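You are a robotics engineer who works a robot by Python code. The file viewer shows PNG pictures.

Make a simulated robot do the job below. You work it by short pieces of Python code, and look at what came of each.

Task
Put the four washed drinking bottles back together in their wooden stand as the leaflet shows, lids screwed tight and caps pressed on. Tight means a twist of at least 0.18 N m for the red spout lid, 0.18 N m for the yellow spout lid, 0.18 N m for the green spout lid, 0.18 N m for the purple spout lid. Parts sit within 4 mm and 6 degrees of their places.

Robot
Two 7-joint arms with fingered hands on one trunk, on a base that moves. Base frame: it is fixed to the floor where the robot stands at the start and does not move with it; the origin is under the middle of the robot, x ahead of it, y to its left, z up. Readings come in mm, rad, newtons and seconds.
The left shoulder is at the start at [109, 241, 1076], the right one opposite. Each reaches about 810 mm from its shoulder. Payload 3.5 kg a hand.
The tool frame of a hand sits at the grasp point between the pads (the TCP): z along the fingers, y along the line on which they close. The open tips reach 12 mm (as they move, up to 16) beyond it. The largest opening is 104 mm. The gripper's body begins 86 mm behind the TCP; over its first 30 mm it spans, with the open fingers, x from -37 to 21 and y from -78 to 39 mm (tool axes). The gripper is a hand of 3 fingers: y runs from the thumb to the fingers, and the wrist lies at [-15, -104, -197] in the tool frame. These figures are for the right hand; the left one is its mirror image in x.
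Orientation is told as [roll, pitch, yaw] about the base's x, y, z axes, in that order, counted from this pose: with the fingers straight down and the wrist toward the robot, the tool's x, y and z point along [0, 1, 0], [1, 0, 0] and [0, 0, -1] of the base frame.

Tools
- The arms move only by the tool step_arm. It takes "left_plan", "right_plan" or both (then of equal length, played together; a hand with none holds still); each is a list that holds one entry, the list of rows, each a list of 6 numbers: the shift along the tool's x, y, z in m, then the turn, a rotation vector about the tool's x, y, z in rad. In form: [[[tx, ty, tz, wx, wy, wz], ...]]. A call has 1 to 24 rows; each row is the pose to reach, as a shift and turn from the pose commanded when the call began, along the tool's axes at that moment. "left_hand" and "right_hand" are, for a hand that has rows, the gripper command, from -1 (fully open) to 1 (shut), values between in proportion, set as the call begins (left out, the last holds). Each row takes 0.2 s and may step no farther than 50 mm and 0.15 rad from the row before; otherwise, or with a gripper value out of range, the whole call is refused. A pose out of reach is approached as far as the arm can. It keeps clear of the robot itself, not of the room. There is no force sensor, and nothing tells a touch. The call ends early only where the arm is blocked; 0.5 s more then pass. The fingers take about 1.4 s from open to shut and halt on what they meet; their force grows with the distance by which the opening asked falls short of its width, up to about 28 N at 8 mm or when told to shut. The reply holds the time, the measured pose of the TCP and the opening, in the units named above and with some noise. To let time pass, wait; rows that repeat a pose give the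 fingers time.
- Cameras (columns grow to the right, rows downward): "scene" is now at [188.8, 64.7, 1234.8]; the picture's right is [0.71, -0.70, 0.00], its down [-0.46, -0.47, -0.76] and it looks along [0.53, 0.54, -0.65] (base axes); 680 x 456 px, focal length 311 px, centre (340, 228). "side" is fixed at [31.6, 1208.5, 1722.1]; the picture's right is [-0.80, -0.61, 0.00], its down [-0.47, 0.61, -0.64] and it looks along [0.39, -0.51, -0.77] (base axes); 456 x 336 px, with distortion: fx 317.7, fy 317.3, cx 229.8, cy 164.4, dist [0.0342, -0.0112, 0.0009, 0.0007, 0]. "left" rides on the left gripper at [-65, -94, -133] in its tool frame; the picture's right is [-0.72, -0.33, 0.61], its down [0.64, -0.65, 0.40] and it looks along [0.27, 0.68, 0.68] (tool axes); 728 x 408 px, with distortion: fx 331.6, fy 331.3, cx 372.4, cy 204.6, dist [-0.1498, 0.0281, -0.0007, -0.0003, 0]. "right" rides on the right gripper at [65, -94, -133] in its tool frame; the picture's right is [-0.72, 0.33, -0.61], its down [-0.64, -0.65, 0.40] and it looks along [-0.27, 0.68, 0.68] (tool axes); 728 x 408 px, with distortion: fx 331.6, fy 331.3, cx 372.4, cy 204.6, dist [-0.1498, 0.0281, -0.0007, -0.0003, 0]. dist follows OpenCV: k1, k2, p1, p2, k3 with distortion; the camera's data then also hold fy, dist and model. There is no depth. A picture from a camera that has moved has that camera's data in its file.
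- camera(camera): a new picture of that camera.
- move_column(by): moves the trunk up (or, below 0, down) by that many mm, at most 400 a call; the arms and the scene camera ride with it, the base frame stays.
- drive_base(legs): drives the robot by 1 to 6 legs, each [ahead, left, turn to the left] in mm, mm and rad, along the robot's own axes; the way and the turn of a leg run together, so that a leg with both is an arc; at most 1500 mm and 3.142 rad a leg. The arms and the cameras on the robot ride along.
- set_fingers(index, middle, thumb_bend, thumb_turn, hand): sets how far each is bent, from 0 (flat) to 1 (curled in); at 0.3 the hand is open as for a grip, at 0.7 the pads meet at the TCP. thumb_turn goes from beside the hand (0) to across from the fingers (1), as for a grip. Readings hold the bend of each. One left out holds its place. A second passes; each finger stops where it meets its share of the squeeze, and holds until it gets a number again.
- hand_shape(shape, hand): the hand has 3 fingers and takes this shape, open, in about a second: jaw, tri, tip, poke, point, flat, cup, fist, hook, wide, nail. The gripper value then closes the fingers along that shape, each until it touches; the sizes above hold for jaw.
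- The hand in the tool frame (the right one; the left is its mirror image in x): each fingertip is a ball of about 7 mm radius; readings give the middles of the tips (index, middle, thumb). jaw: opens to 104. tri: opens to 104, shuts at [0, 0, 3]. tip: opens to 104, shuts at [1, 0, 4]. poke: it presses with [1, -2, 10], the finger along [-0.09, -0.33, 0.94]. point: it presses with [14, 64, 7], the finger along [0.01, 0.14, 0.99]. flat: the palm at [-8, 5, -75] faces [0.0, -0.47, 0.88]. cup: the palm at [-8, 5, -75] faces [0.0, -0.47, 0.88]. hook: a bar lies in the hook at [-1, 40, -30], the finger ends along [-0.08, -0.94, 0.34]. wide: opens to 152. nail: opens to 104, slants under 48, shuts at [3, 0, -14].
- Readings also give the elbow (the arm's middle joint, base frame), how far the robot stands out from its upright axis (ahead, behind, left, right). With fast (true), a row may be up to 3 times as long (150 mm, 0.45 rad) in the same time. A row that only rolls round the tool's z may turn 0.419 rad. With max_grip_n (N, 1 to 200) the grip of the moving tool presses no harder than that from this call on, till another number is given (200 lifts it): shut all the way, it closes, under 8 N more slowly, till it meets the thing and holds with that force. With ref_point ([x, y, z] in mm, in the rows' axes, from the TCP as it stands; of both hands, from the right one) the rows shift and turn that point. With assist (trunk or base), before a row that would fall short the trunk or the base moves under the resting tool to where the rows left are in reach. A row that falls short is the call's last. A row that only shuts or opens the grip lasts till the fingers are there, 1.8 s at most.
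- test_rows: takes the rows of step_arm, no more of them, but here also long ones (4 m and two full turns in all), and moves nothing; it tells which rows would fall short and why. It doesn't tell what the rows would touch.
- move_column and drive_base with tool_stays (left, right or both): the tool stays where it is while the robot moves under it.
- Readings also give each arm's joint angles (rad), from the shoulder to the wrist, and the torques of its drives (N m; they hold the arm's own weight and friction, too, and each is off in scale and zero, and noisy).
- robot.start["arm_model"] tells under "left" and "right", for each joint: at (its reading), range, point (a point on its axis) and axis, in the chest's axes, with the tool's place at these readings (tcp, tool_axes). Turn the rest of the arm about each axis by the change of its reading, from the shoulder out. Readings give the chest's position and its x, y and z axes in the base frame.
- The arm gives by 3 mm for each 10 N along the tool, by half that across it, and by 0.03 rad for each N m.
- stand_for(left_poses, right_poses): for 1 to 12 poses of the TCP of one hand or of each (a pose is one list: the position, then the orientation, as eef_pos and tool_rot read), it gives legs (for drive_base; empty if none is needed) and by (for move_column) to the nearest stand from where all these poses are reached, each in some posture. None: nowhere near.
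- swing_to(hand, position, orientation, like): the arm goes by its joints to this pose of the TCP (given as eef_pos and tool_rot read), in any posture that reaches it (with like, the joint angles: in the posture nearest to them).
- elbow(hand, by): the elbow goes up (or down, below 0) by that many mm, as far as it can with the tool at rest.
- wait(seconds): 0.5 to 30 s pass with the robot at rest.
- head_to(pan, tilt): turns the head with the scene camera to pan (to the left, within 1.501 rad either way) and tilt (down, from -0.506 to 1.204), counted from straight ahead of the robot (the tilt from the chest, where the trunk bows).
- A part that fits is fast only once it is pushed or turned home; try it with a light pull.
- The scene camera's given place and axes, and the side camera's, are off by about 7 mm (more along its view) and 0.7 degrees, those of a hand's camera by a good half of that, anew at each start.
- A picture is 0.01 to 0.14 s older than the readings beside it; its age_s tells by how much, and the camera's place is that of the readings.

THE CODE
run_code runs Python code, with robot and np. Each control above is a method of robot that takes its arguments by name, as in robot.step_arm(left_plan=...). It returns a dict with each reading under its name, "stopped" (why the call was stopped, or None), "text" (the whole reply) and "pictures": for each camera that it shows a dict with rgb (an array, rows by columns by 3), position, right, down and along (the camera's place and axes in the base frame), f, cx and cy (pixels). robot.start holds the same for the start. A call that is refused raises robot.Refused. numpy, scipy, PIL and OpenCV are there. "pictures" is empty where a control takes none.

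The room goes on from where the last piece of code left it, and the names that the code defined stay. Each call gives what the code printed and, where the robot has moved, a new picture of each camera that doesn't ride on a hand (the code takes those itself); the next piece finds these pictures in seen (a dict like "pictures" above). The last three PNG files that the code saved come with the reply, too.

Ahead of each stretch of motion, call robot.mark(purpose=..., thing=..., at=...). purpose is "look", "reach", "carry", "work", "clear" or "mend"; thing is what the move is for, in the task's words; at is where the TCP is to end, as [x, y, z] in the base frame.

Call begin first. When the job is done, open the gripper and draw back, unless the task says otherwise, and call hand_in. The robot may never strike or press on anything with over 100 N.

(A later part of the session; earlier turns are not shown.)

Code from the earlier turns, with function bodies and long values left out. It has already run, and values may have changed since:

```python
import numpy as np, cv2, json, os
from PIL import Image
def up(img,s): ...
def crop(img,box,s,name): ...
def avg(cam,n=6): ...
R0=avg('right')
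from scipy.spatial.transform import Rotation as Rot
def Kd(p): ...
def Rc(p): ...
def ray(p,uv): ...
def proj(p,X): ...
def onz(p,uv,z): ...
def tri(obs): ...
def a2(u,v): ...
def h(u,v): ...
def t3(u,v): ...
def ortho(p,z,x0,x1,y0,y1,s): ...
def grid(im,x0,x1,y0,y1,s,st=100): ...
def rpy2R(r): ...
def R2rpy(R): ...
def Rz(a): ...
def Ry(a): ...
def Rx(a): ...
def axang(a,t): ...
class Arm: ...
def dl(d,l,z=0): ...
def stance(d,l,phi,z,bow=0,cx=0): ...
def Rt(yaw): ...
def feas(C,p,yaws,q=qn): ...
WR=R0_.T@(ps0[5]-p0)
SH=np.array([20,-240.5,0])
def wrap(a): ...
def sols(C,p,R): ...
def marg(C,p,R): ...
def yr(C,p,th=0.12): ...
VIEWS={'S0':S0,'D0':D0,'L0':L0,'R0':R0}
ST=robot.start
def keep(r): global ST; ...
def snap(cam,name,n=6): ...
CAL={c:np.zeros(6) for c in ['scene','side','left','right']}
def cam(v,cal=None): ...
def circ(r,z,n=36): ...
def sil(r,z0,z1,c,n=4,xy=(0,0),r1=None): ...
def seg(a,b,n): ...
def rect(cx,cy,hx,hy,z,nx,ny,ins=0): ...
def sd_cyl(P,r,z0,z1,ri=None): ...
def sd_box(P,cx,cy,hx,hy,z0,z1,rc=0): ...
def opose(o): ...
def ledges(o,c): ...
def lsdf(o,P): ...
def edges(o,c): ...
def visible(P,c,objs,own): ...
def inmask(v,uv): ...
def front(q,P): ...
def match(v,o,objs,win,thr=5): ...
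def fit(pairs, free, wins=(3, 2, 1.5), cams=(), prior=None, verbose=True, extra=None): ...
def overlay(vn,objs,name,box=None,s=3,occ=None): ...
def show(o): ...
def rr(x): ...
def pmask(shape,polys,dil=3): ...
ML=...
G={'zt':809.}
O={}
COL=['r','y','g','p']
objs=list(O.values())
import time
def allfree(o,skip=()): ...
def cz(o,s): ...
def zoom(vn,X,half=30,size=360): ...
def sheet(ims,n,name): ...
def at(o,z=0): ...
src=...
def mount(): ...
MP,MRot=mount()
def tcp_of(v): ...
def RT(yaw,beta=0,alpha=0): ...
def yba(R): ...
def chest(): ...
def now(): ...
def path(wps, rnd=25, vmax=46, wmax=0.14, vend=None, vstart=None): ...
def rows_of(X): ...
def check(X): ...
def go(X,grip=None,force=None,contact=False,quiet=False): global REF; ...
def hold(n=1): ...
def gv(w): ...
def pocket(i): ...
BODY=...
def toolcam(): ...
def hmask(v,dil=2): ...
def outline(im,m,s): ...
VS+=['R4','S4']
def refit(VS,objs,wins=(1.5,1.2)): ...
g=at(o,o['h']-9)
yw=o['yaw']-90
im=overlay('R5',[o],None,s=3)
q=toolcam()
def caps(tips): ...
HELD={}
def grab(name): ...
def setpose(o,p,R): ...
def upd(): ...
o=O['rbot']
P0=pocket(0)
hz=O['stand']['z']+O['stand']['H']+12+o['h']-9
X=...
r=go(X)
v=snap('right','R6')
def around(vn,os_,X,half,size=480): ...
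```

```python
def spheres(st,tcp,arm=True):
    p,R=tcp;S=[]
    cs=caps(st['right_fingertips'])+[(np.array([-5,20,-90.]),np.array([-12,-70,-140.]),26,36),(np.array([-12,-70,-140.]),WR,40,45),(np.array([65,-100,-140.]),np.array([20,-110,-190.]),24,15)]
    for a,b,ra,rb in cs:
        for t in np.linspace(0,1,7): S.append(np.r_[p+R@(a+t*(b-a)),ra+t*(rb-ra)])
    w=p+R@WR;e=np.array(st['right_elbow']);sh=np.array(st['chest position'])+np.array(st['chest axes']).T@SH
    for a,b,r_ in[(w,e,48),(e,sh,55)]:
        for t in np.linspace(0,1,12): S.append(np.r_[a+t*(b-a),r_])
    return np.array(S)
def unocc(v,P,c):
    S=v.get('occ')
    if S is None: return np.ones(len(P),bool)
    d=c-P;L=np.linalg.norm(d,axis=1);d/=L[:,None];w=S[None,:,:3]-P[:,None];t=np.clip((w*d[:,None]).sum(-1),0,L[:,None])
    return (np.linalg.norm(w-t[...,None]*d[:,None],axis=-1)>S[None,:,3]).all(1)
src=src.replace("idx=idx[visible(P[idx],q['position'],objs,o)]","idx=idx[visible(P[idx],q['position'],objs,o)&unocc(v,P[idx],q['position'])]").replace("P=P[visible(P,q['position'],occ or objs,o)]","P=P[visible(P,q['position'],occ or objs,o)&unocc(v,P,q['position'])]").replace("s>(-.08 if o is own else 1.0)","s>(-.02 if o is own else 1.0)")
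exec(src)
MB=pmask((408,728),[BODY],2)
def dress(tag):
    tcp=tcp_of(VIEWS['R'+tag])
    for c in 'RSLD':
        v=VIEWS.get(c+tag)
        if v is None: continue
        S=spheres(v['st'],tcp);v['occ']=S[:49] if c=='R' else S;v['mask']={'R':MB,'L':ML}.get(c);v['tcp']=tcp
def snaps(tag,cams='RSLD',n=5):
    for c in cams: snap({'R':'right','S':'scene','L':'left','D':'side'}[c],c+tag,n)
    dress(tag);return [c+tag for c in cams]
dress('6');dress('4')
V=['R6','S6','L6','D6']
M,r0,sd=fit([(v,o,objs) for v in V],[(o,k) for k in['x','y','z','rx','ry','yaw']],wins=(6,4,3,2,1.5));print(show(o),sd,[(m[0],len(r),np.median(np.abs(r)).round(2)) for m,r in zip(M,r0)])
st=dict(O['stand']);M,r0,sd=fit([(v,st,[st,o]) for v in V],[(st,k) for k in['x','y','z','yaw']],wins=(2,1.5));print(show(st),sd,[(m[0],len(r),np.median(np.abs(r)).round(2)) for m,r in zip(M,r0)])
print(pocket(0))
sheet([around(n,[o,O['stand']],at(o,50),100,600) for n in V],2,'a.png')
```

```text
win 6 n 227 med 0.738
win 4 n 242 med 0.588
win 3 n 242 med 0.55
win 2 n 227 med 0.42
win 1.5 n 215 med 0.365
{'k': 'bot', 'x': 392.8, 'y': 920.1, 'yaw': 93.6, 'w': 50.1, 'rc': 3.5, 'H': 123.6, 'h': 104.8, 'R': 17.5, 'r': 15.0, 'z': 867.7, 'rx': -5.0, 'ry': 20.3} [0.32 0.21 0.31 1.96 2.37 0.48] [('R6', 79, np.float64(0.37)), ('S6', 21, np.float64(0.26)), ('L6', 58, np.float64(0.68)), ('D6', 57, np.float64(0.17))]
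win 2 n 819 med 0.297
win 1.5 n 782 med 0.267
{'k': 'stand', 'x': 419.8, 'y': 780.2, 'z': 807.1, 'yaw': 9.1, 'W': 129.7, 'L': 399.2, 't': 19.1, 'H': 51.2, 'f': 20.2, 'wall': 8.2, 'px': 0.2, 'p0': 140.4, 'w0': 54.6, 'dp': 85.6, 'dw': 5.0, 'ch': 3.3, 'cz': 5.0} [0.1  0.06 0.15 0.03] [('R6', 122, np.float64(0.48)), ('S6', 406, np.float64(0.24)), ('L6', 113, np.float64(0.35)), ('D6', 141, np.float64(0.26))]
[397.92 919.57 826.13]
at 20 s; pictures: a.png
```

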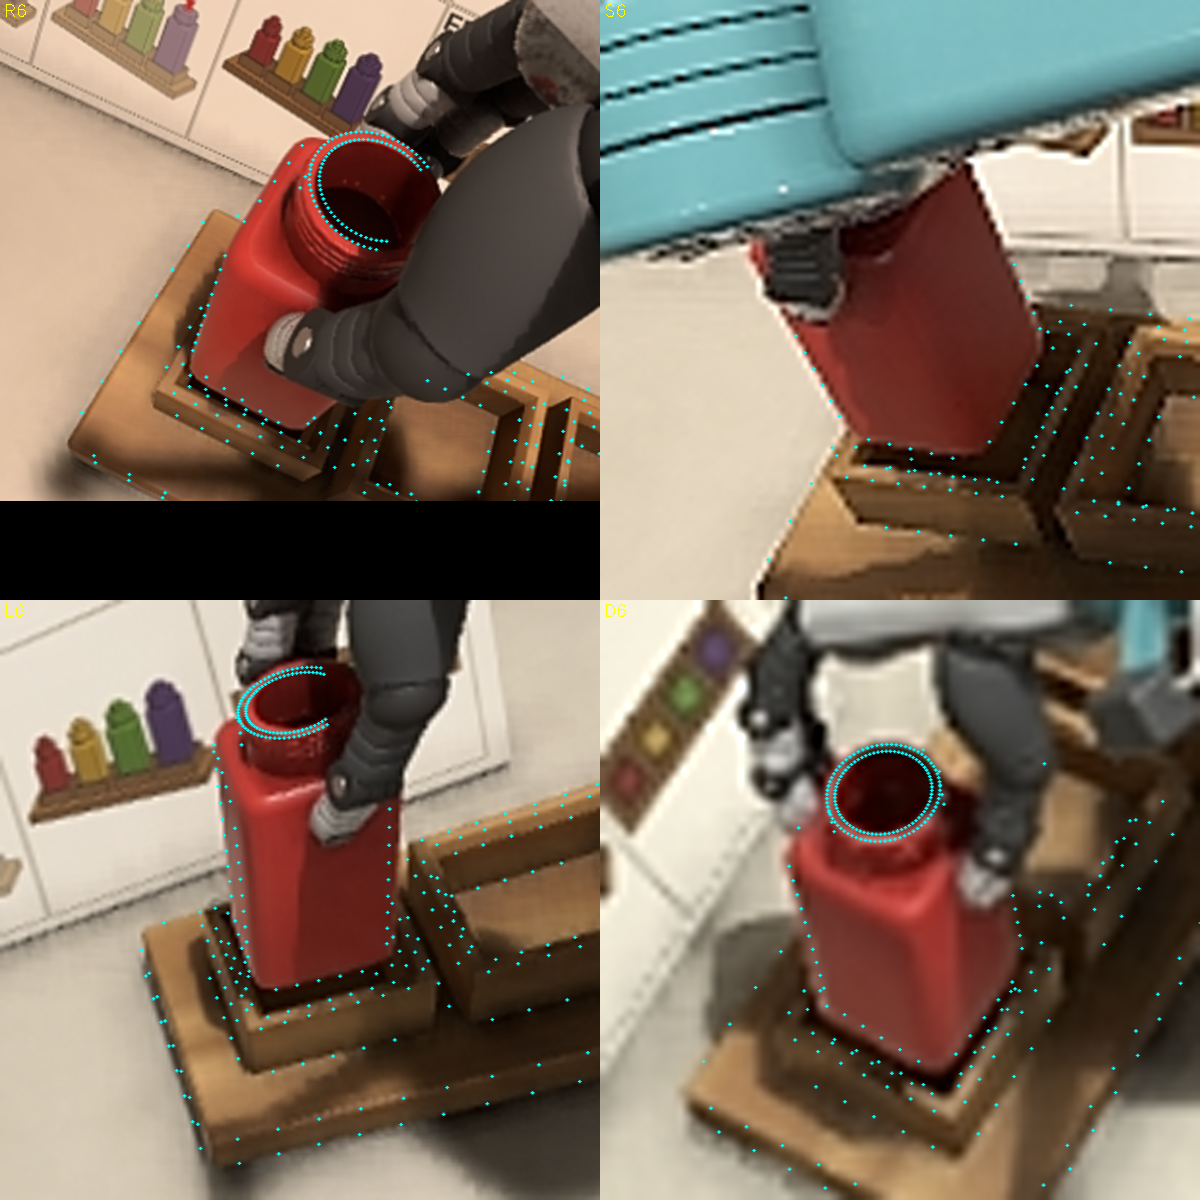

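```python
rb0=dict(k='bot',x=782.3,y=586.8,yaw=57.7,w=50.1,rc=3.5,H=123.6,h=104.8,R=17.5,r=15.)
objs0=[rb0 if x is O['rbot'] else x for x in objs]
PAIRS=[(v,x,objs0) for v in VS+['L3'] for x in objs0]
rb6=dict(o);objs6=[rb6 if x is O['rbot'] else x for x in objs]
PAIRS+=[(v,x,objs6) for v in ['R6','S6','L6','D6'] for x in objs6]
FIX={'str':('t',),'ring':('t',),'bot':('R','r'),'lid':('sR',),'stand':('cz','ch')}
free=[(G,'zt')]+sum([allfree(x,FIX.get(x['k'],())) for x in objs0],[])+[(rb6,k) for k in['x','y','z','rx','ry','yaw']]
t0=time.time();M,r0,sd=fit(PAIRS,free,wins=(2.5,1.8,1.3),cams=list(CAL));print(time.time()-t0,G,CAL,sd[-24:]);print(show(rb6),show(O['stand']),pocket(0))
import collections
def resid(M,r0):
    d=collections.defaultdict(list)
    for m,r in zip(M,r0): d[m[0]]+=list(r)
    print({k:(len(v),round(float(np.median(np.abs(v))),2)) for k,v in d.items()})
resid(M,r0)
o.update(rb6)
sheet([around(n,[o,O['stand']],at(o,50),100,600) for n in V],2,'a.png');overlay('L6',objs,'b.png',s=2)
```

```text
win 2.5 n 27282 med 0.216
win 1.8 n 26988 med 0.206
win 1.3 n 26499 med 0.196
67.83355450630188 {'zt': np.float64(804.783245757261)} {'scene': array([ 6.8 ,  2.28,  0.35, -6.26, -2.02, -2.43]), 'side': array([-2.4 , -0.48, -5.92,  1.22, -2.53,  6.37]), 'left': array([ 1.16,  0.6 ,  7.46,  3.41, -0.78,  1.42]), 'right': array([ 0.82, -2.3 , -7.83, -1.78,  9.37,  3.85])} [0.13 0.29 0.22 0.2  0.18 0.09 0.68 0.77 0.59 0.61 0.56 0.44 0.23 0.18 0.24 0.22 0.21 0.1  0.17 0.2  0.24 0.18 0.19 0.1 ]
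{'k': 'bot', 'x': 392.6, 'y': 920.4, 'yaw': 92.5, 'w': 50.1, 'rc': 3.5, 'H': 123.6, 'h': 104.8, 'R': 17.5, 'r': 15.0, 'z': 866.5, 'rx': -10.0, 'ry': 22.5} {'k': 'stand', 'x': 420.1, 'y': 781.0, 'z': 803.4, 'yaw': 9.2, 'W': 129.4, 'L': 399.4, 't': 19.4, 'H': 51.5, 'f': 20.5, 'wall': 8.3, 'px': 0.3, 'p0': 140.3, 'w0': 54.6, 'dp': 85.7, 'dw': 4.9, 'ch': 3.3, 'cz': 5.0} [397.9  919.56 823.86]
{'S0': (2159, 0.19), 'D0': (2309, 0.17), 'L0': (1777, 0.25), 'R0': (812, 0.28), 'S1': (2140, 0.17), 'L1': (1923, 0.28), 'R1': (1410, 0.19), 'S2': (1824, 0.15), 'L2': (1421, 0.19), 'R2': (1984, 0.22), 'S3a': (277, 0.22), 'S3': (2355, 0.16), 'R3': (606, 0.43), 'R4': (282, 0.65), 'S4': (2378, 0.17), 'L3': (155, 0.24), 'R6': (178, 0.44), 'S6': (1034, 0.16), 'L6': (159, 0.33), 'D6': (1316, 0.18)}
at 20 s; pictures: a.png, b.png
```

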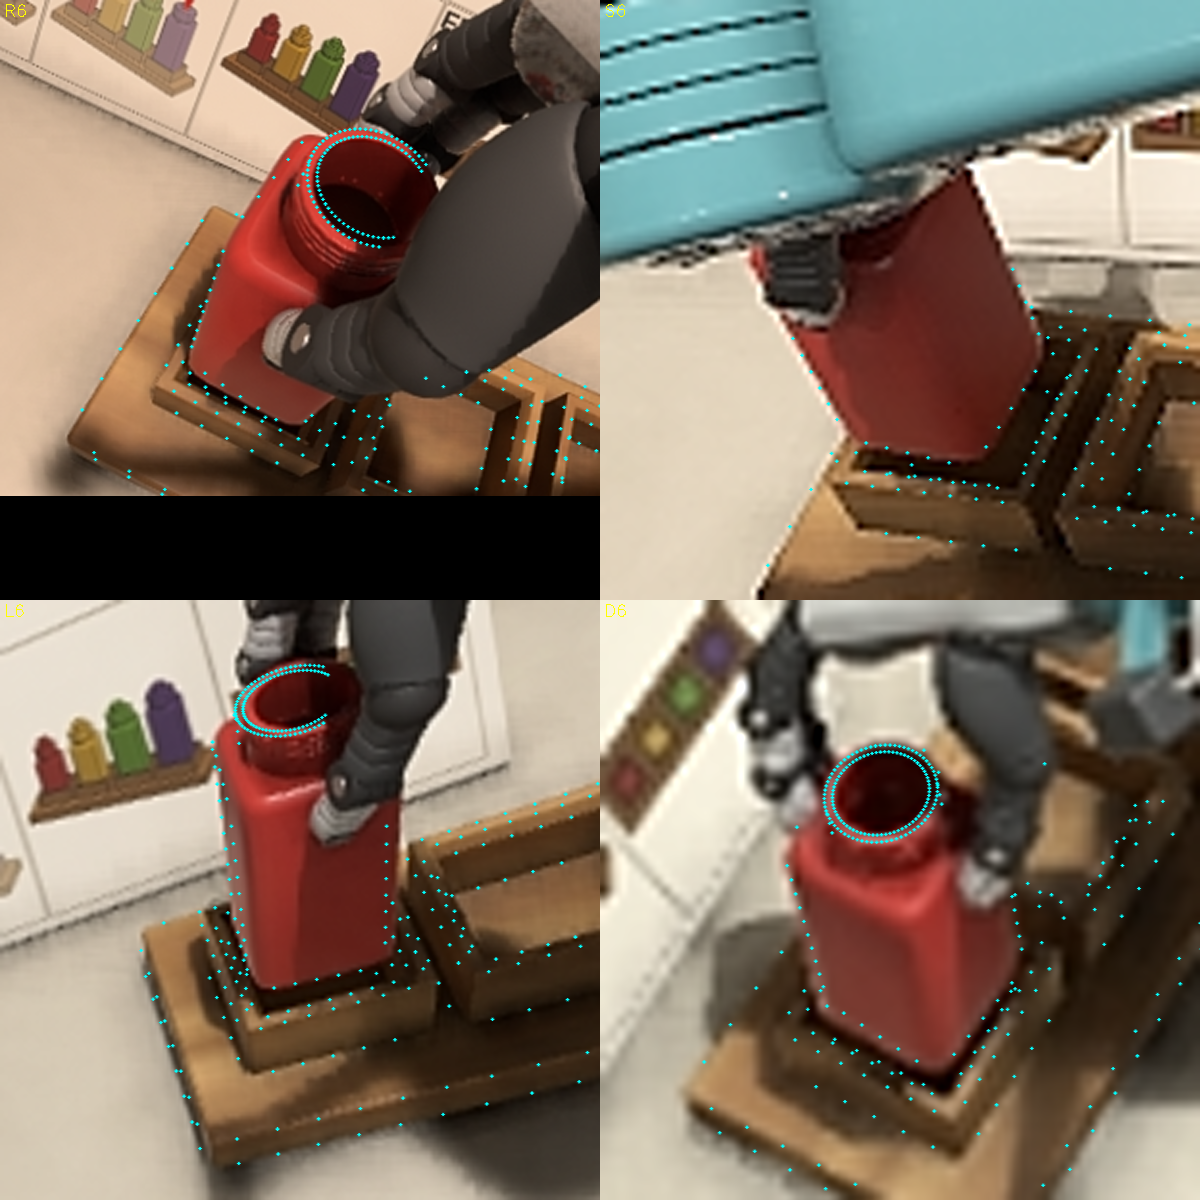

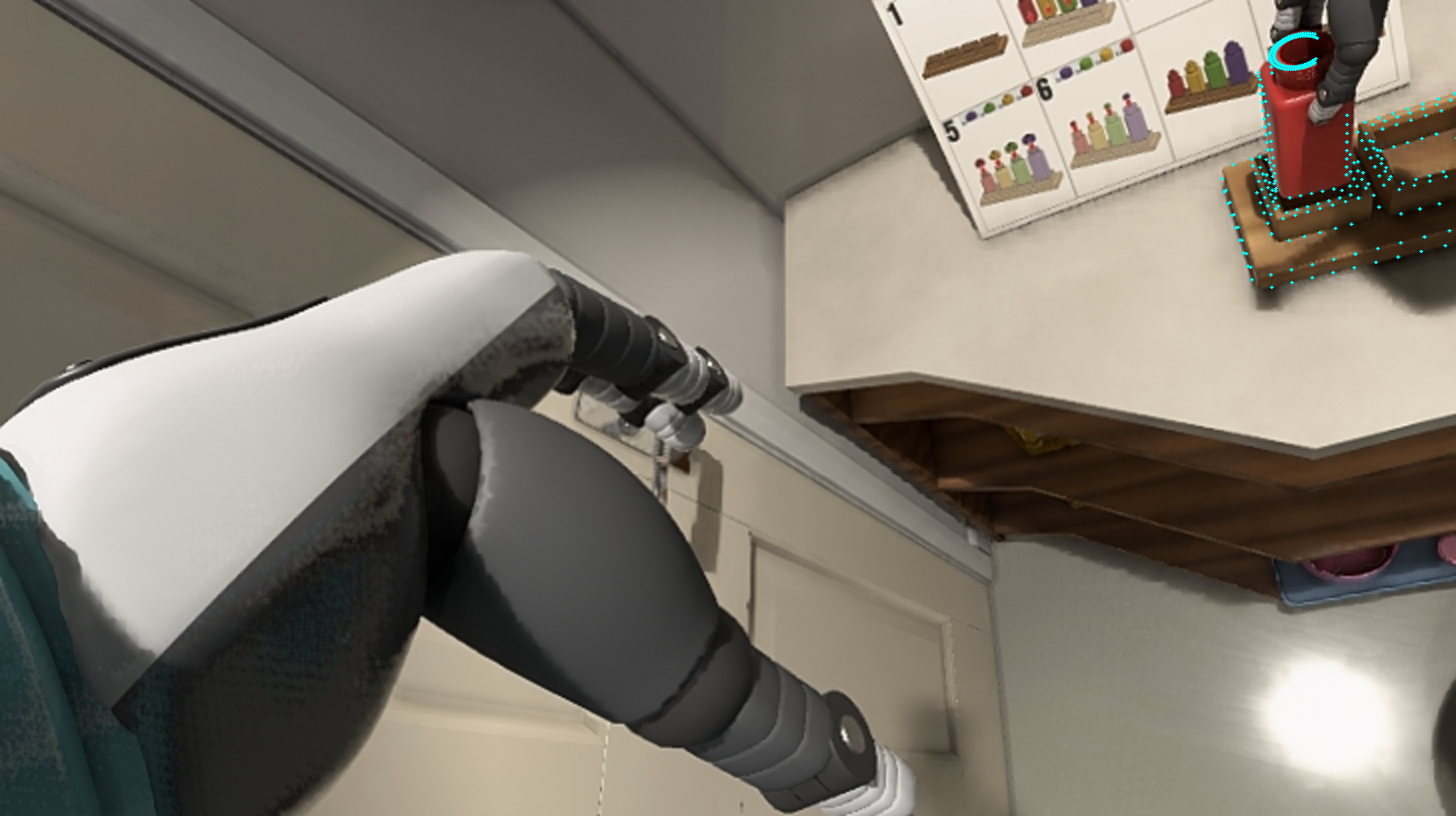

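```python
src3=r'''
def cam(v,cal=None):
    if isinstance(v,str): v=VIEWS[v]
    c=CAL[v['cam']] if cal is None else cal
    if '_R' not in v: v['_R']=Rc(v)
    R=v['_R']; q=dict(v); p=v['position']+R@c[:3]; R2=R@Rot.from_rotvec(c[3:]/1000).as_matrix()
    s=STN.get(v.get('stn'))
    if s is not None:
        c0=np.r_[v['st']['robot x, y, heading'][:2],0];Z=Rz(s[2]/1000);p=c0+Z@(p-c0)+[s[0],s[1],0];R2=Z@R2
    e=v.get('own')
    if e is not None: p=p+R@e[:3];R2=R2@Rot.from_rotvec(e[3:]/1000).as_matrix()
    I=INTR[v['cam']];q['f']=v['f']+I[0];q['fy']=v.get('fy',v['f'])+I[0]+I[5];q['cx']=v['cx']+I[1];q['cy']=v['cy']+I[2];q['dist']=np.array(v.get('dist',np.zeros(5)))+[I[3]/300,I[4]/300,0,0,0]
    q['position']=p;q['right'],q['down'],q['along']=R2.T; return q
def fit(pairs,free,wins=(3,2,1.5),cams=(),arrs=(),verbose=True,extra=None,its=4):
    for win in wins:
        M=[]
        for vn,o,occ in pairs:
            m=match(VIEWS[vn],o,occ,win)
            if m is not None: M.append((vn,o,m))
        arr=[(CAL[c],.03) for c in cams]+list(arrs)
        var=list(free)+[(a,i) for a,w in arr for i in range(len(a))];pw=np.r_[np.zeros(len(free)),[x for a,w in arr for x in np.broadcast_to(w,len(a))]]
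        names=list(dict.fromkeys(m[0] for m in M));vi=np.concatenate([[names.index(m[0])]*len(m[2][0]) for m in M]);UV=np.vstack([m[2][1] for m in M]);NN=np.vstack([m[2][2] for m in M]);W0=np.concatenate([m[2][3]*VIEWS[m[0]].get('wt',1) for m in M])**2
        ofs=np.r_[0,np.cumsum([len(m[2][0]) for m in M])];sel=[np.where(vi==i)[0] for i in range(len(names))]
        def resall(P):
            r=np.zeros(len(P))
            for n,k in zip(names,sel): r[k]=((proj(cam(n),P[k])-UV[k])*NN[k]).sum(1)
            return r
        for it in range(its):
            Q={n:cam(n) for n in names};P=np.vstack([edges(o,Q[vn]['position'])[0][m[0]] for vn,o,m in M]);r=resall(P)
            J=np.zeros((len(r),len(var)))
            for j,(d,k) in enumerate(var):
                d[k]+=.05
                if isinstance(d,np.ndarray): J[:,j]=(resall(P)-r)/.05
                else:
                    for a,(vn,o,m) in enumerate(M):
                        if d is o or (d is G and 'z' not in o): J[ofs[a]:ofs[a+1],j]=(((proj(Q[vn],edges(o,Q[vn]['position'])[0][m[0]])-m[1])*m[2]).sum(1)-r[ofs[a]:ofs[a+1]])/.05
                d[k]-=.05
            w=W0/(1+(r/(.25*win))**2);A=J.T@(J*w[:,None])+np.diag(pw+.01);b=-J.T@(w*r)-pw*np.array([d[k] for d,k in var])
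            if extra is not None:
                e0=extra();Je=np.zeros((len(e0),len(var)))
                for j,(d,k) in enumerate(var):
                    d[k]+=.05;Je[:,j]=(extra()-e0)/.05;d[k]-=.05
                A+=Je.T@Je;b-=Je.T@e0
            dx=np.linalg.solve(A,b)
            for (d,k),x in zip(var,dx): d[k]+=x
        if verbose: print('win',win,'n',len(r),'med',np.median(np.abs(r)).round(3))
    return M,[r[ofs[a]:ofs[a+1]] for a in range(len(M))],np.sqrt(np.diag(np.linalg.inv(A)))*.5
'''
exec(src3)
INTR={c:np.zeros(6) for c in CAL};STN={0:np.zeros(3),2:np.zeros(3)}
for n,v in VIEWS.items():
    if n[0]!='D' and n[1:] in('0','1'): v['stn']=0
    if n[0]!='D' and n[1:]=='2': v['stn']=2
    if n[0] in 'SD' and n[1:] in('4','6'): v['wt']=.6
def toolcam():
    v=dict(R0);v.pop('_R',None);v.pop('stn',None);v.pop('own',None);v['position']=MP.copy();v['right'],v['down'],v['along']=MRot.T;return cam(v)
t0=time.time();M,r0,sd=fit(PAIRS,free,wins=(2.5,1.8,1.3),cams=list(CAL),arrs=[(a,.05) for a in INTR.values()]+[(a,.05) for a in STN.values()],its=3);print(time.time()-t0,G,CAL,INTR,STN,sd[-30:],sep='\n');print(show(rb6),show(O['stand']),pocket(0));resid(M,r0)
```

```text
win 2.5 n 27347 med 0.202
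win 1.8 n 27109 med 0.195
win 1.3 n 26683 med 0.186
46.72586965560913
{'zt': np.float64(804.6384652064695)}
{'scene': array([ 4.19,  2.17, -1.4 , -3.16, -5.65, -5.59]), 'side': array([ 1.99, -4.61, -1.25,  0.38, -2.09,  3.95]), 'left': array([ 2.44,  2.56,  4.68,  1.45, -1.75, -0.19]), 'right': array([-0.73, -0.56, -8.67,  1.04,  9.21,  3.24])}
{'scene': array([ 0.94, -1.02, -1.43, -0.03, -0.1 , -0.59]), 'side': array([-0.77,  1.39, -1.44,  0.43,  0.02, -2.08]), 'left': array([ 2.93,  0.08, -0.13, -1.96,  0.76, -0.7 ]), 'right': array([-0.22,  0.48,  0.24, -0.23,  0.12,  0.81])}
{0: array([2.8 , 0.77, 1.04]), 2: array([ 0.7 , -0.5 ,  1.03])}
[0.26 0.18 0.24 0.28 0.15 0.11 0.6  0.7  0.58 1.8  2.04 0.4  0.32 0.38 0.34 0.21 0.1  0.12 0.21 0.36 0.29 0.17 0.08 0.15 0.19 0.26 0.26 0.05 0.12 0.21]
{'k': 'bot', 'x': 389.9, 'y': 921.1, 'yaw': 91.9, 'w': 50.1, 'rc': 3.5, 'H': 123.6, 'h': 104.8, 'R': 17.5, 'r': 15.0, 'z': 866.4, 'rx': -8.0, 'ry': 24.9} {'k': 'stand', 'x': 418.2, 'y': 782.3, 'z': 803.2, 'yaw': 9.5, 'W': 129.4, 'L': 399.2, 't': 19.4, 'H': 51.4, 'f': 20.3, 'wall': 8.2, 'px': 0.2, 'p0': 140.1, 'w0': 54.6, 'dp': 85.5, 'dw': 4.9, 'ch': 3.3, 'cz': 5.0} [395.26 920.52 823.49]
{'S0': (2170, 0.18), 'D0': (2322, 0.17), 'L0': (1790, 0.2), 'R0': (818, 0.23), 'S1': (2151, 0.19), 'L1': (1939, 0.19), 'R1': (1415, 0.2), 'S2': (1829, 0.14), 'L2': (1421, 0.21), 'R2': (1994, 0.18), 'S3a': (277, 0.3), 'S3': (2362, 0.16), 'R3': (611, 0.25), 'R4': (286, 0.37), 'S4': (2386, 0.17), 'L3': (165, 0.29), 'R6': (196, 0.28), 'S6': (1058, 0.18), 'L6': (166, 0.41), 'D6': (1327, 0.19)}
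at 20 s; pictures: none, as the robot has not moved
```

```python
def rectv(vn,c,yaw,half=60,size=600,st=10):
    q=cam(vn);g=(np.arange(size)-size/2+.5)*2*half/size;R=Rz(np.radians(yaw))
    W=np.array(c)+(-g[:,None,None])*R[:,0]+(-g[None,:,None])*R[:,1];uv=proj(q,W.reshape(-1,3)).astype(np.float32).reshape(size,size,2)
    im=cv2.remap(q['rgb'],uv[...,0],uv[...,1],cv2.INTER_CUBIC);cv2.putText(im,vn,(4,16),0,.55,(255,255,0),1);return im
def sq(im,w,half=60,col=(0,255,255)):
    s=im.shape[0]/2/half;c=im.shape[0]/2;cv2.rectangle(im,(int(c-w/2*s),int(c-w/2*s)),(int(c+w/2*s),int(c+w/2*s)),col,1);return im
P0=pocket(0);s=O['stand']
sheet([sq(rectv(n,[P0[0],P0[1],868],s['yaw'],60,480),50) for n in ['R6','S6','L6']]+[sq(rectv(n,[P0[0],P0[1],s['z']+s['H']],s['yaw'],60,480),71) for n in ['R6','S6','L6']],3,'a.png')
o.update(rb6);crop(VIEWS['R6']['rgb'],(240,180,480,400),5,'b.png')
```

```text
at 20 s; pictures: a.png, b.png
```

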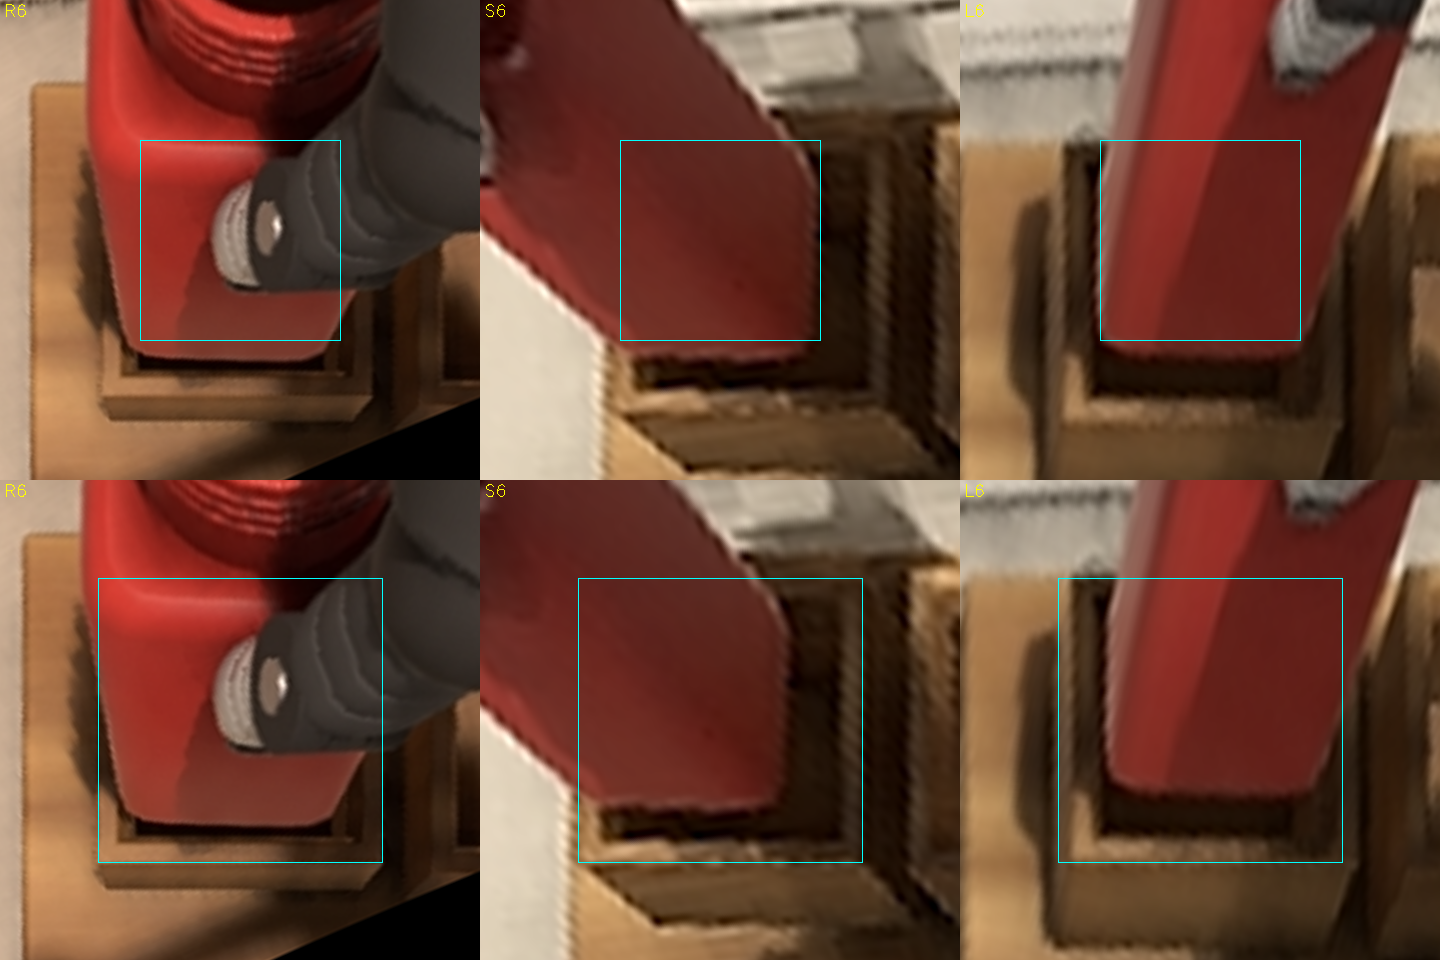

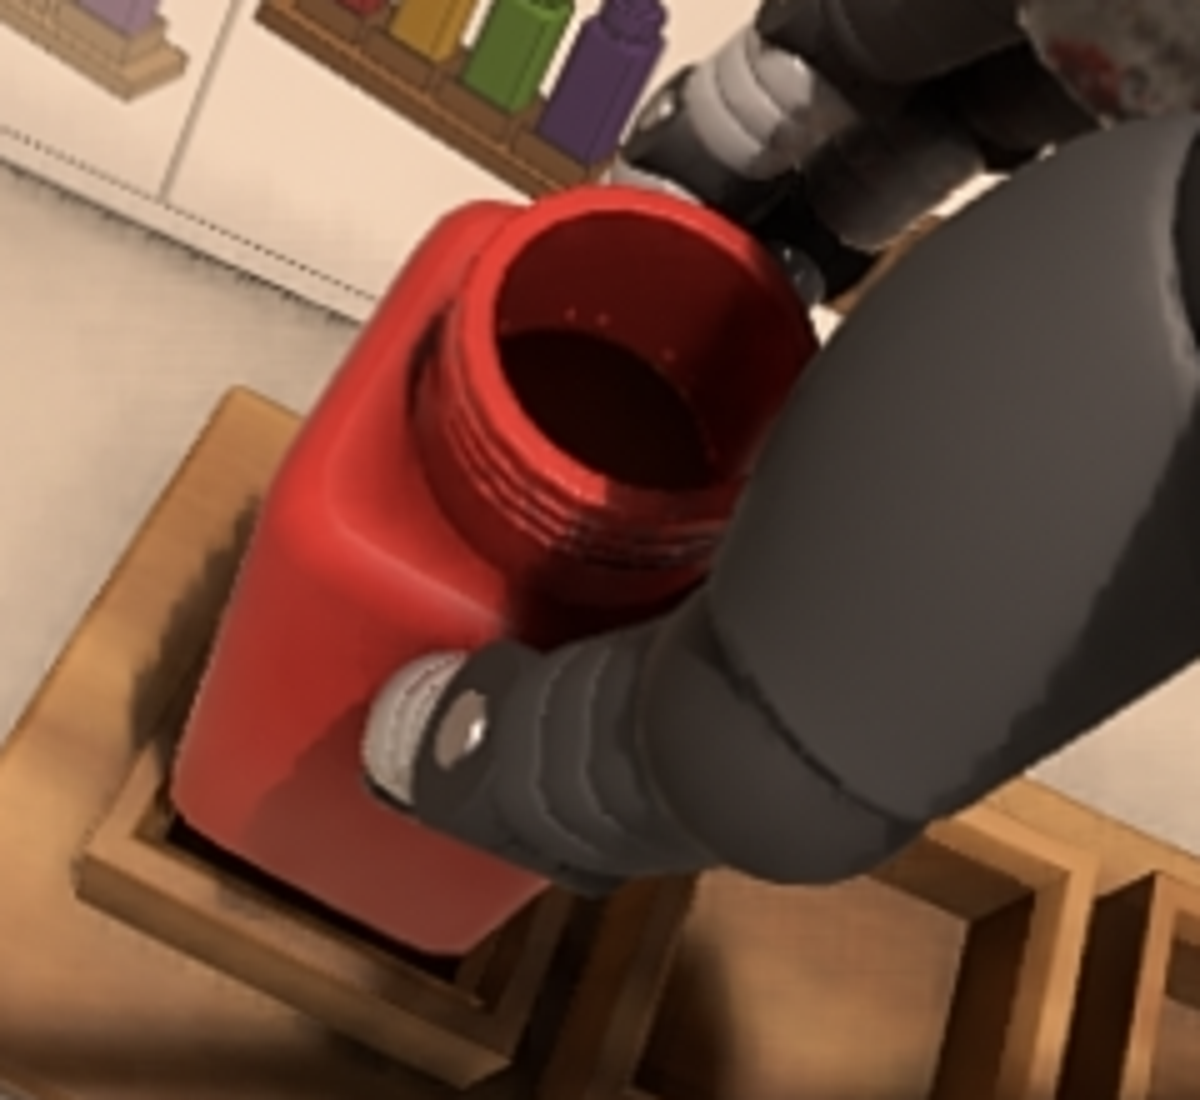

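```python
src=src.replace("for zc in(rc,o['h']-rc):","for zc,re in((o['rb'],o['rb']),(o['h']-o['rt'],o['rt'])):").replace("a=n_*(w-rc)+[0,0,zc]","a=n_*(w-re)+[0,0,zc]").replace("da=np.arccos(rc/np.linalg.norm(d))","da=np.arccos(re/np.linalg.norm(d))").replace("b=a+rc*(np.cos","b=a+re*(np.cos").replace("b+t_*(w-rc),5))","b+t_*(w-rc),10))").replace("sil(rc,8,o['h']-8,c,10,","sil(rc,6,o['h']-8,c,20,")
src=src.replace("""rc=o['rc'];q=np.abs(P-[0,0,o['h']/2])-(np.array([o['w'],o['w'],o['h']])/2-rc)""","""re=np.where(P[...,2]>o['h']/2,o['rt'],o['rb']);rc=re;q=np.stack([sd_box(P,0,0,o['w']/2,o['w']/2,-1e5,1e5,o['rc'])+re,np.abs(P[...,2]-o['h']/2)-o['h']/2+re],-1)""")
src=src[:src.index("def cam(v")]+src[src.index("def circ("):src.index("def fit(")]+src[src.index("def overlay("):]
exec(src);exec(src3)
for i,c in enumerate(COL):
    for x in ([O[c+'bot']] if i else [rb0,rb6,O['rbot']]): x.update(w=52+5*i,rc=9.4+.9*i,rb=2,rt=5,h=x['H']-17,r=14.7+2.5*i)
rb6['yaw']=99
FIX['bot']=('R','rb','rt')
free=[(G,'zt')]+sum([allfree(x,FIX.get(x['k'],())) for x in objs0],[])+[(rb6,k) for k in['x','y','z','rx','ry','yaw']]
def tie(): return np.array([rb6[k]-rb0[k] for k in['w','rc','H','h','r']])*10
free+=[(rb6,k) for k in['w','rc','H','h','r']]
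for n in ['R3','R4','R6']: VIEWS[n]['wt']=1.5
t0=time.time();M,r0,sd=fit(PAIRS,free,wins=(3,2,1.3),cams=list(CAL),arrs=[(a,.3) for a in INTR.values()]+[(a,.05) for a in STN.values()],its=3,extra=tie);print(time.time()-t0,G,CAL,INTR,STN,sep='\n');print(show(rb6),show(rb0),show(O['stand']),pocket(0),sep='\n');resid(M,r0)
for c in COL[1:]: print(show(O[c+'bot']))
o.update(rb6)
sheet([around(n,[o,O['stand']],at(o,50),100,600) for n in V],2,'a.png')
```

```text
win 3 n 28931 med 0.205
win 2 n 29073 med 0.199
win 1.3 n 28526 med 0.187
53.706337451934814
{'zt': np.float64(803.0166936967744)}
{'scene': array([ 4.19,  3.35, -0.54, -3.73, -6.57, -5.81]), 'side': array([ 1.63, -2.82, -2.64,  0.37, -5.44,  2.5 ]), 'left': array([ 3.07,  3.58,  6.28, -1.01, -1.95, -0.7 ]), 'right': array([-2.03, -0.09, -7.37,  1.87,  5.96,  2.76])}
{'scene': array([ 0.77, -1.1 , -1.03, -0.23,  0.03, -0.27]), 'side': array([-1.06,  0.41, -1.22, -0.04, -0.  , -1.11]), 'left': array([ 2.46,  0.41,  0.6 , -2.07,  0.72, -0.59]), 'right': array([-0.07, -0.69,  0.27, -0.14,  0.15,  0.47])}
{0: array([3.03, 0.26, 0.53]), 2: array([ 0.84, -0.48,  1.04])}
{'k': 'bot', 'x': 390.7, 'y': 923.7, 'yaw': 97.8, 'w': 52.2, 'rc': 8.9, 'H': 122.4, 'h': 103.0, 'R': 17.5, 'r': 14.3, 'z': 865.5, 'rx': 1.4, 'ry': 21.2, 'rb': 2.0, 'rt': 5.0}
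{'k': 'bot', 'x': 783.8, 'y': 591.5, 'yaw': 57.9, 'w': 52.2, 'rc': 8.9, 'H': 122.4, 'h': 103.0, 'R': 17.5, 'r': 14.3, 'rb': 2.0, 'rt': 5.0}
{'k': 'stand', 'x': 418.5, 'y': 782.8, 'z': 801.9, 'yaw': 9.5, 'W': 129.6, 'L': 399.9, 't': 19.2, 'H': 51.3, 'f': 20.2, 'wall': 8.1, 'px': 0.1, 'p0': 140.5, 'w0': 54.8, 'dp': 85.7, 'dw': 4.9, 'ch': 3.3, 'cz': 5.0}
[395.34 921.38 822.07]
{'S0': (2357, 0.19), 'D0': (2450, 0.17), 'L0': (1911, 0.2), 'R0': (852, 0.22), 'S1': (2310, 0.19), 'L1': (2102, 0.2), 'R1': (1496, 0.19), 'S2': (1933, 0.14), 'L2': (1485, 0.21), 'R2': (2123, 0.2), 'S3a': (275, 0.36), 'S3': (2548, 0.16), 'R3': (670, 0.17), 'R4': (290, 0.34), 'S4': (2573, 0.18), 'L3': (163, 0.29), 'R6': (242, 0.2), 'S6': (1121, 0.18), 'L6': (174, 0.35), 'D6': (1451, 0.19)}
{'k': 'bot', 'x': 826.5, 'y': 450.8, 'yaw': 20.9, 'w': 56.9, 'rc': 8.4, 'H': 145.2, 'h': 124.6, 'R': 20.0, 'r': 19.5, 'rb': 2.0, 'rt': 5.0}
{'k': 'bot', 'x': 806.3, 'y': 326.2, 'yaw': -7.7, 'w': 61.4, 'rc': 7.9, 'H': 165.5, 'h': 145.5, 'R': 22.5, 'r': 19.4, 'rb': 2.0, 'rt': 5.0}
{'k': 'bot', 'x': 470.6, 'y': 346.2, 'yaw': 63.9, 'w': 67.5, 'rc': 12.0, 'H': 184.3, 'h': 162.5, 'R': 25.0, 'r': 22.9, 'rb': 2.0, 'rt': 5.0}
at 20 s; pictures: a.png
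```

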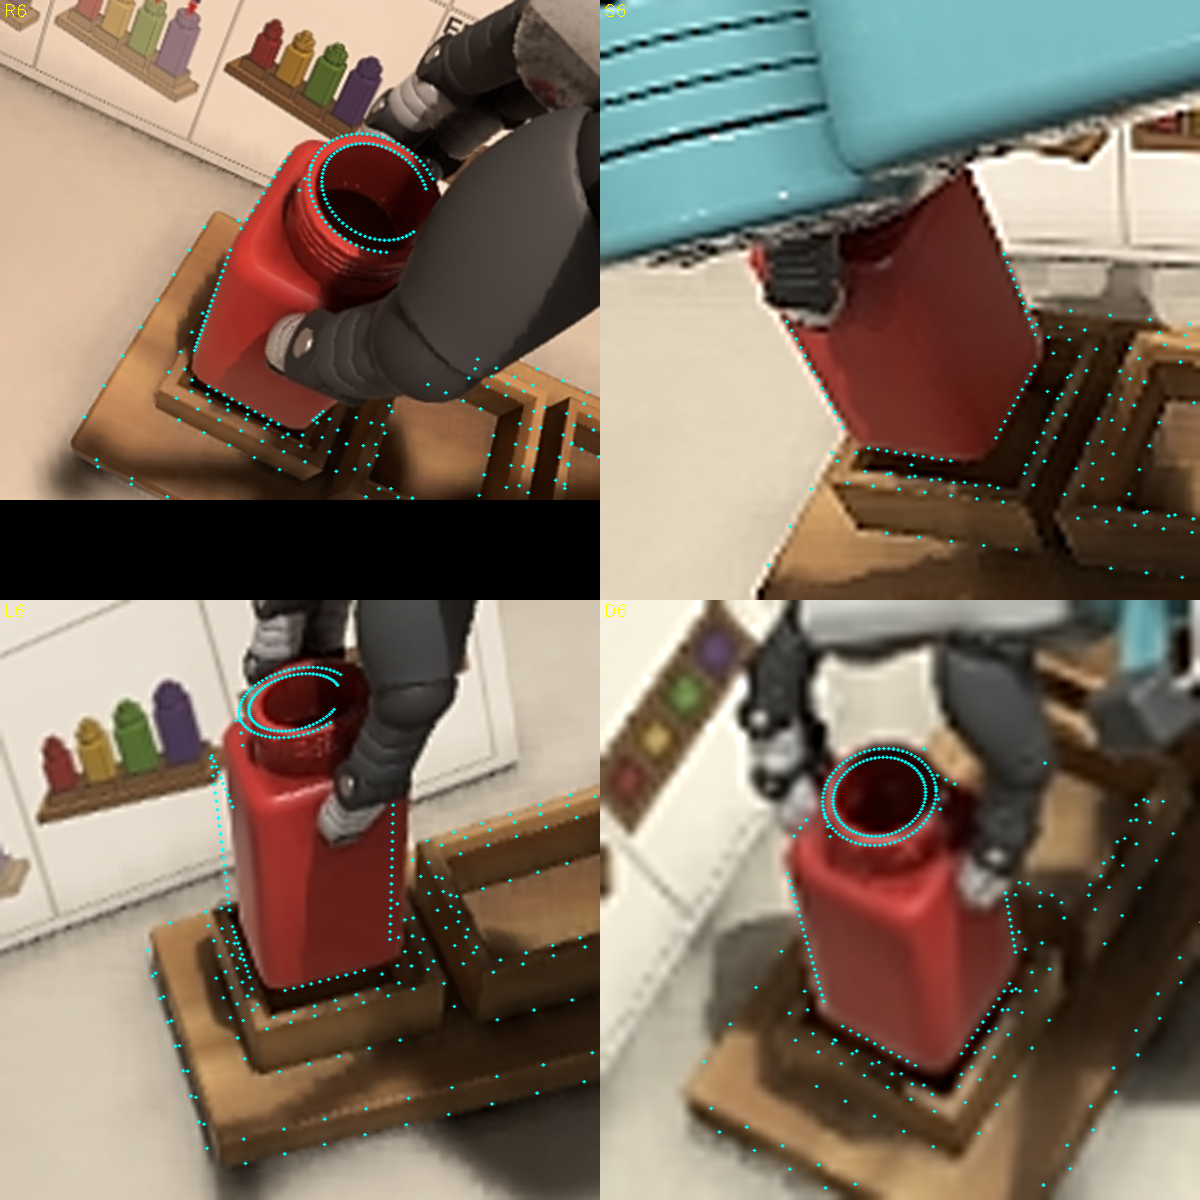

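```python
for c in INTR: INTR[c][:]=0
CAL['left'][:]=[1.16,.6,7.46,3.41,-.78,1.42]
for nm in ['L6','L3','S3a']:
    v=VIEWS[nm];v['own']=np.zeros(6)
    prs=[p for p in PAIRS if p[0]==nm]
    if nm=='L3': v['own'][:]=VIEWS['L6']['own']
    if nm=='L6': fit([(nm,rb6,objs6)],[],wins=(8,6,4,2),arrs=[(v['own'],np.array([9,9,9,.01,.01,.05]))],verbose=False)
    M,r0,sd=fit(prs,[],wins=(2,1.3),arrs=[(v['own'],.03)],verbose=False);print(nm,v['own']);resid(M,r0)
VIEWS['L6']['wt']=1.5
owns=[VIEWS[n]['own'] for n in ['L6','L3','S3a']]
for wgt in (.3,5,300):
    M,r0,sd=fit(PAIRS,free,wins=(2,) if wgt<100 else (1.5,1.2),cams=list(CAL),arrs=[(a,.05) for a in STN.values()]+[(a,wgt) for a in owns],its=3,extra=tie);print(G,CAL,STN,owns,sep='\n');resid(M,r0)
print(show(rb6),show(rb0),show(O['stand']),pocket(0),sep='\n')
```

```text
L6 [-0.32  3.91  5.63 -1.67 -0.06 -3.52]
{'L6': (224, 0.26)}
L3 [-2.63  3.27  1.68 -3.   -1.61 -1.84]
{'L3': (163, 0.16)}
S3a [ 1.15  1.1   1.92 -0.66  1.84 -0.25]
{'S3a': (273, 0.12)}
win 2 n 27865 med 0.304
{'zt': np.float64(799.1533579575979)}
{'scene': array([ 5.14,  6.54,  2.05, -4.86, -6.1 , -5.54]), 'side': array([ 4.93, -3.06, -3.09, -4.14, -9.57,  2.16]), 'left': array([ 2.57,  1.58, 10.1 , -1.36, -1.37,  2.11]), 'right': array([-3.64,  1.54, -5.03,  4.16,  7.17,  2.41])}
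{0: array([ 2.89, -0.39,  0.03]), 2: array([ 1.05,  0.59, -0.16])}
[array([-1.19,  1.97,  3.  , -0.82, -1.35, -1.42]), array([-2.18,  1.36,  1.58, -0.92, -1.73, -0.34]), array([ 0.36, -0.17,  0.59,  0.35,  0.19, -0.34])]
{'S0': (2377, 0.38), 'D0': (2539, 0.31), 'L0': (1210, 0.81), 'R0': (877, 0.23), 'S1': (2339, 0.38), 'L1': (1706, 0.6), 'R1': (1530, 0.22), 'S2': (1948, 0.23), 'L2': (1342, 0.51), 'R2': (2143, 0.22), 'S3a': (282, 0.15), 'S3': (2583, 0.26), 'R3': (689, 0.19), 'R4': (389, 0.39), 'S4': (2613, 0.25), 'L3': (177, 0.25), 'R6': (254, 0.23), 'S6': (1133, 0.25), 'L6': (234, 0.31), 'D6': (1500, 0.32)}
win 2 n 29076 med 0.22
{'zt': np.float64(803.3245804690603)}
{'scene': array([ 5.48,  4.42,  1.03, -4.74, -5.04, -5.61]), 'side': array([ 2.78, -0.87, -6.34, -0.98, -7.75,  2.78]), 'left': array([ 1.7 ,  2.19,  7.56, -0.29, -2.74, -0.31]), 'right': array([-1.54, -0.43, -7.46,  2.95,  7.69,  2.34])}
{0: array([ 2.78,  0.24, -0.01]), 2: array([0.89, 0.05, 0.16])}
[array([-1.12,  0.53,  1.54, -0.52, -1.15, -0.1 ]), array([-1.05,  0.25,  1.14, -0.33, -1.04, -0.1 ]), array([ 0.28, -0.36,  0.08,  0.21,  0.14, -0.22])]
{'S0': (2341, 0.22), 'D0': (2505, 0.2), 'L0': (1811, 0.49), 'R0': (877, 0.25), 'S1': (2339, 0.24), 'L1': (2141, 0.27), 'R1': (1534, 0.2), 'S2': (1961, 0.17), 'L2': (1507, 0.29), 'R2': (2137, 0.21), 'S3a': (283, 0.16), 'S3': (2583, 0.17), 'R3': (682, 0.21), 'R4': (420, 0.37), 'S4': (2611, 0.18), 'L3': (178, 0.34), 'R6': (255, 0.21), 'S6': (1180, 0.17), 'L6': (238, 0.28), 'D6': (1493, 0.22)}
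win 1.5 n 28927 med 0.203
win 1.2 n 28012 med 0.189
{'zt': np.float64(808.160542016591)}
{'scene': array([ 6.46,  0.83, -1.25, -5.67, -4.78, -4.58]), 'side': array([ 2.01, -2.67, -7.02,  0.24, -6.4 ,  2.68]), 'left': array([ 0.37,  0.4 ,  4.79,  0.62, -2.9 , -0.6 ]), 'right': array([ 1.42, -2.41, -9.94,  1.23,  7.68,  2.69])}
{0: array([2.44, 0.82, 0.45]), 2: array([ 0.7 , -0.65,  1.02])}
[array([-0.02,  0.  ,  0.02, -0.01, -0.01, -0.  ]), array([-0.  , -0.01,  0.  ,  0.  , -0.  , -0.  ]), array([ 0.02, -0.01, -0.01,  0.01,  0.02, -0.01])]
{'S0': (2291, 0.2), 'D0': (2446, 0.17), 'L0': (1859, 0.21), 'R0': (846, 0.23), 'S1': (2285, 0.2), 'L1': (2041, 0.22), 'R1': (1486, 0.18), 'S2': (1911, 0.14), 'L2': (1443, 0.27), 'R2': (2043, 0.21), 'S3a': (275, 0.27), 'S3': (2514, 0.15), 'R3': (642, 0.22), 'R4': (372, 0.27), 'S4': (2541, 0.17), 'L3': (131, 0.22), 'R6': (217, 0.22), 'S6': (1055, 0.17), 'L6': (174, 0.36), 'D6': (1440, 0.19)}
{'k': 'bot', 'x': 390.5, 'y': 920.9, 'yaw': 96.9, 'w': 51.8, 'rc': 8.0, 'H': 122.4, 'h': 103.3, 'R': 17.5, 'r': 14.7, 'z': 873.3, 'rx': -1.4, 'ry': 3.6, 'rb': 2.0, 'rt': 5.0}
{'k': 'bot', 'x': 782.9, 'y': 590.4, 'yaw': 58.3, 'w': 51.8, 'rc': 8.0, 'H': 122.4, 'h': 103.3, 'R': 17.5, 'r': 14.7, 'rb': 2.0, 'rt': 5.0}
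{'k': 'stand', 'x': 418.4, 'y': 780.9, 'z': 808.1, 'yaw': 9.5, 'W': 129.1, 'L': 398.6, 't': 19.0, 'H': 50.8, 'f': 19.8, 'wall': 8.2, 'px': 0.3, 'p0': 140.7, 'w0': 54.5, 'dp': 85.4, 'dw': 4.9, 'ch': 3.3, 'cz': 5.0}
[395.55 919.74 827.9 ]
at 20 s; pictures: none, as the robot has not moved
```

```python
for n in ['L6','L3','S3a']: VIEWS[n].pop('own')
def local(V,o,refs,zpri=None,keys=('x','y','z','rx','ry'),wins=(4,3,2,1.3),tilt=None,verbose=True,extra2=None):
    arrs=[]
    for n in V: VIEWS[n]['own']=np.zeros(6);arrs.append((VIEWS[n]['own'],np.array([3,3,3,.5,.5,.5])*(4 if n[0]=='R' else 1)*(.2 if n[0]=='L' else 1)))
    occ=list(O.values())
    fit([(n,x,occ) for n in V for x in refs],[],wins=(3,2,1.3),arrs=arrs,verbose=False,its=3)
    t0=[o.get('rx',0),o.get('ry',0)]
    def ex():
        e=[0.]
        if zpri: e.append((o['z']-zpri[0])/zpri[1])
        if tilt: e+=[(o['rx']-t0[0])/tilt,(o['ry']-t0[1])/tilt]
        if extra2: e+=list(extra2())
        return np.array(e)
    M,r0,sd=fit([(n,o,occ) for n in V],[(o,k) for k in keys],wins=wins,extra=ex,verbose=False,its=3)
    if verbose: print(show(o),sd.round(2));resid(M,r0);print({n:VIEWS[n]['own'].round(1).tolist() for n in V})
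o.update(x=391.5,y=921.5,z=G['zt']+62.16,yaw=99,rx=0,ry=10)
for VV in (['R6'],['R6','S6','D6'],['R6','S6','D6','L6']):
    local(VV,o,[O['stand']],zpri=(G['zt']+62.16,.3),keys=('x','y','z','rx','ry','yaw'),wins=(3,2,1.3));print(Rz(np.radians(-9.5))@(at(o)-pocket(0)))
sheet([around(n,[o,O['stand']],at(o,50),100,600) for n in V],2,'a.png')
```

```text
{'k': 'bot', 'x': 391.4, 'y': 921.9, 'yaw': 97.7, 'w': 52.2, 'rc': 8.9, 'H': 122.4, 'h': 103.0, 'R': 17.5, 'r': 14.3, 'z': 870.2, 'rx': 0.2, 'ry': 19.7, 'rb': 2.0, 'rt': 5.0} [0.1  0.14 0.13 1.45 1.13 0.3 ]
{'R6': (103, 0.21)}
{'R6': [-0.1, -0.1, 0.1, 0.2, -0.2, -0.0]}
[-3.71  2.78 42.3 ]
{'k': 'bot', 'x': 391.4, 'y': 921.9, 'yaw': 97.8, 'w': 52.2, 'rc': 8.9, 'H': 122.4, 'h': 103.0, 'R': 17.5, 'r': 14.3, 'z': 870.2, 'rx': 1.3, 'ry': 20.3, 'rb': 2.0, 'rt': 5.0} [0.1  0.14 0.13 1.38 1.06 0.29]
{'R6': (103, 0.19), 'S6': (42, 0.1), 'D6': (87, 0.32)}
{'R6': [-0.1, -0.1, 0.1, 0.2, -0.2, -0.0], 'S6': [0.0, 0.0, -0.0, -0.1, -0.0, -0.1], 'D6': [0.0, -0.0, 0.0, 0.3, 0.2, 0.0]}
[-3.7   2.85 42.3 ]
{'k': 'bot', 'x': 391.4, 'y': 921.9, 'yaw': 97.7, 'w': 52.2, 'rc': 8.9, 'H': 122.4, 'h': 103.0, 'R': 17.5, 'r': 14.3, 'z': 870.4, 'rx': 1.3, 'ry': 20.2, 'rb': 2.0, 'rt': 5.0} [0.1  0.09 0.12 1.03 1.02 0.22]
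{'R6': (100, 0.22), 'S6': (42, 0.1), 'D6': (88, 0.29), 'L6': (91, 0.43)}
{'R6': [-0.1, -0.1, 0.1, 0.2, -0.2, -0.0], 'S6': [0.0, 0.0, -0.0, -0.1, -0.0, -0.1], 'D6': [0.0, -0.0, 0.0, 0.3, 0.2, 0.0], 'L6': [-0.3, 0.3, 0.4, -0.9, -1.8, -0.9]}
[-3.75  2.78 42.46]
at 20 s; pictures: a.png
```

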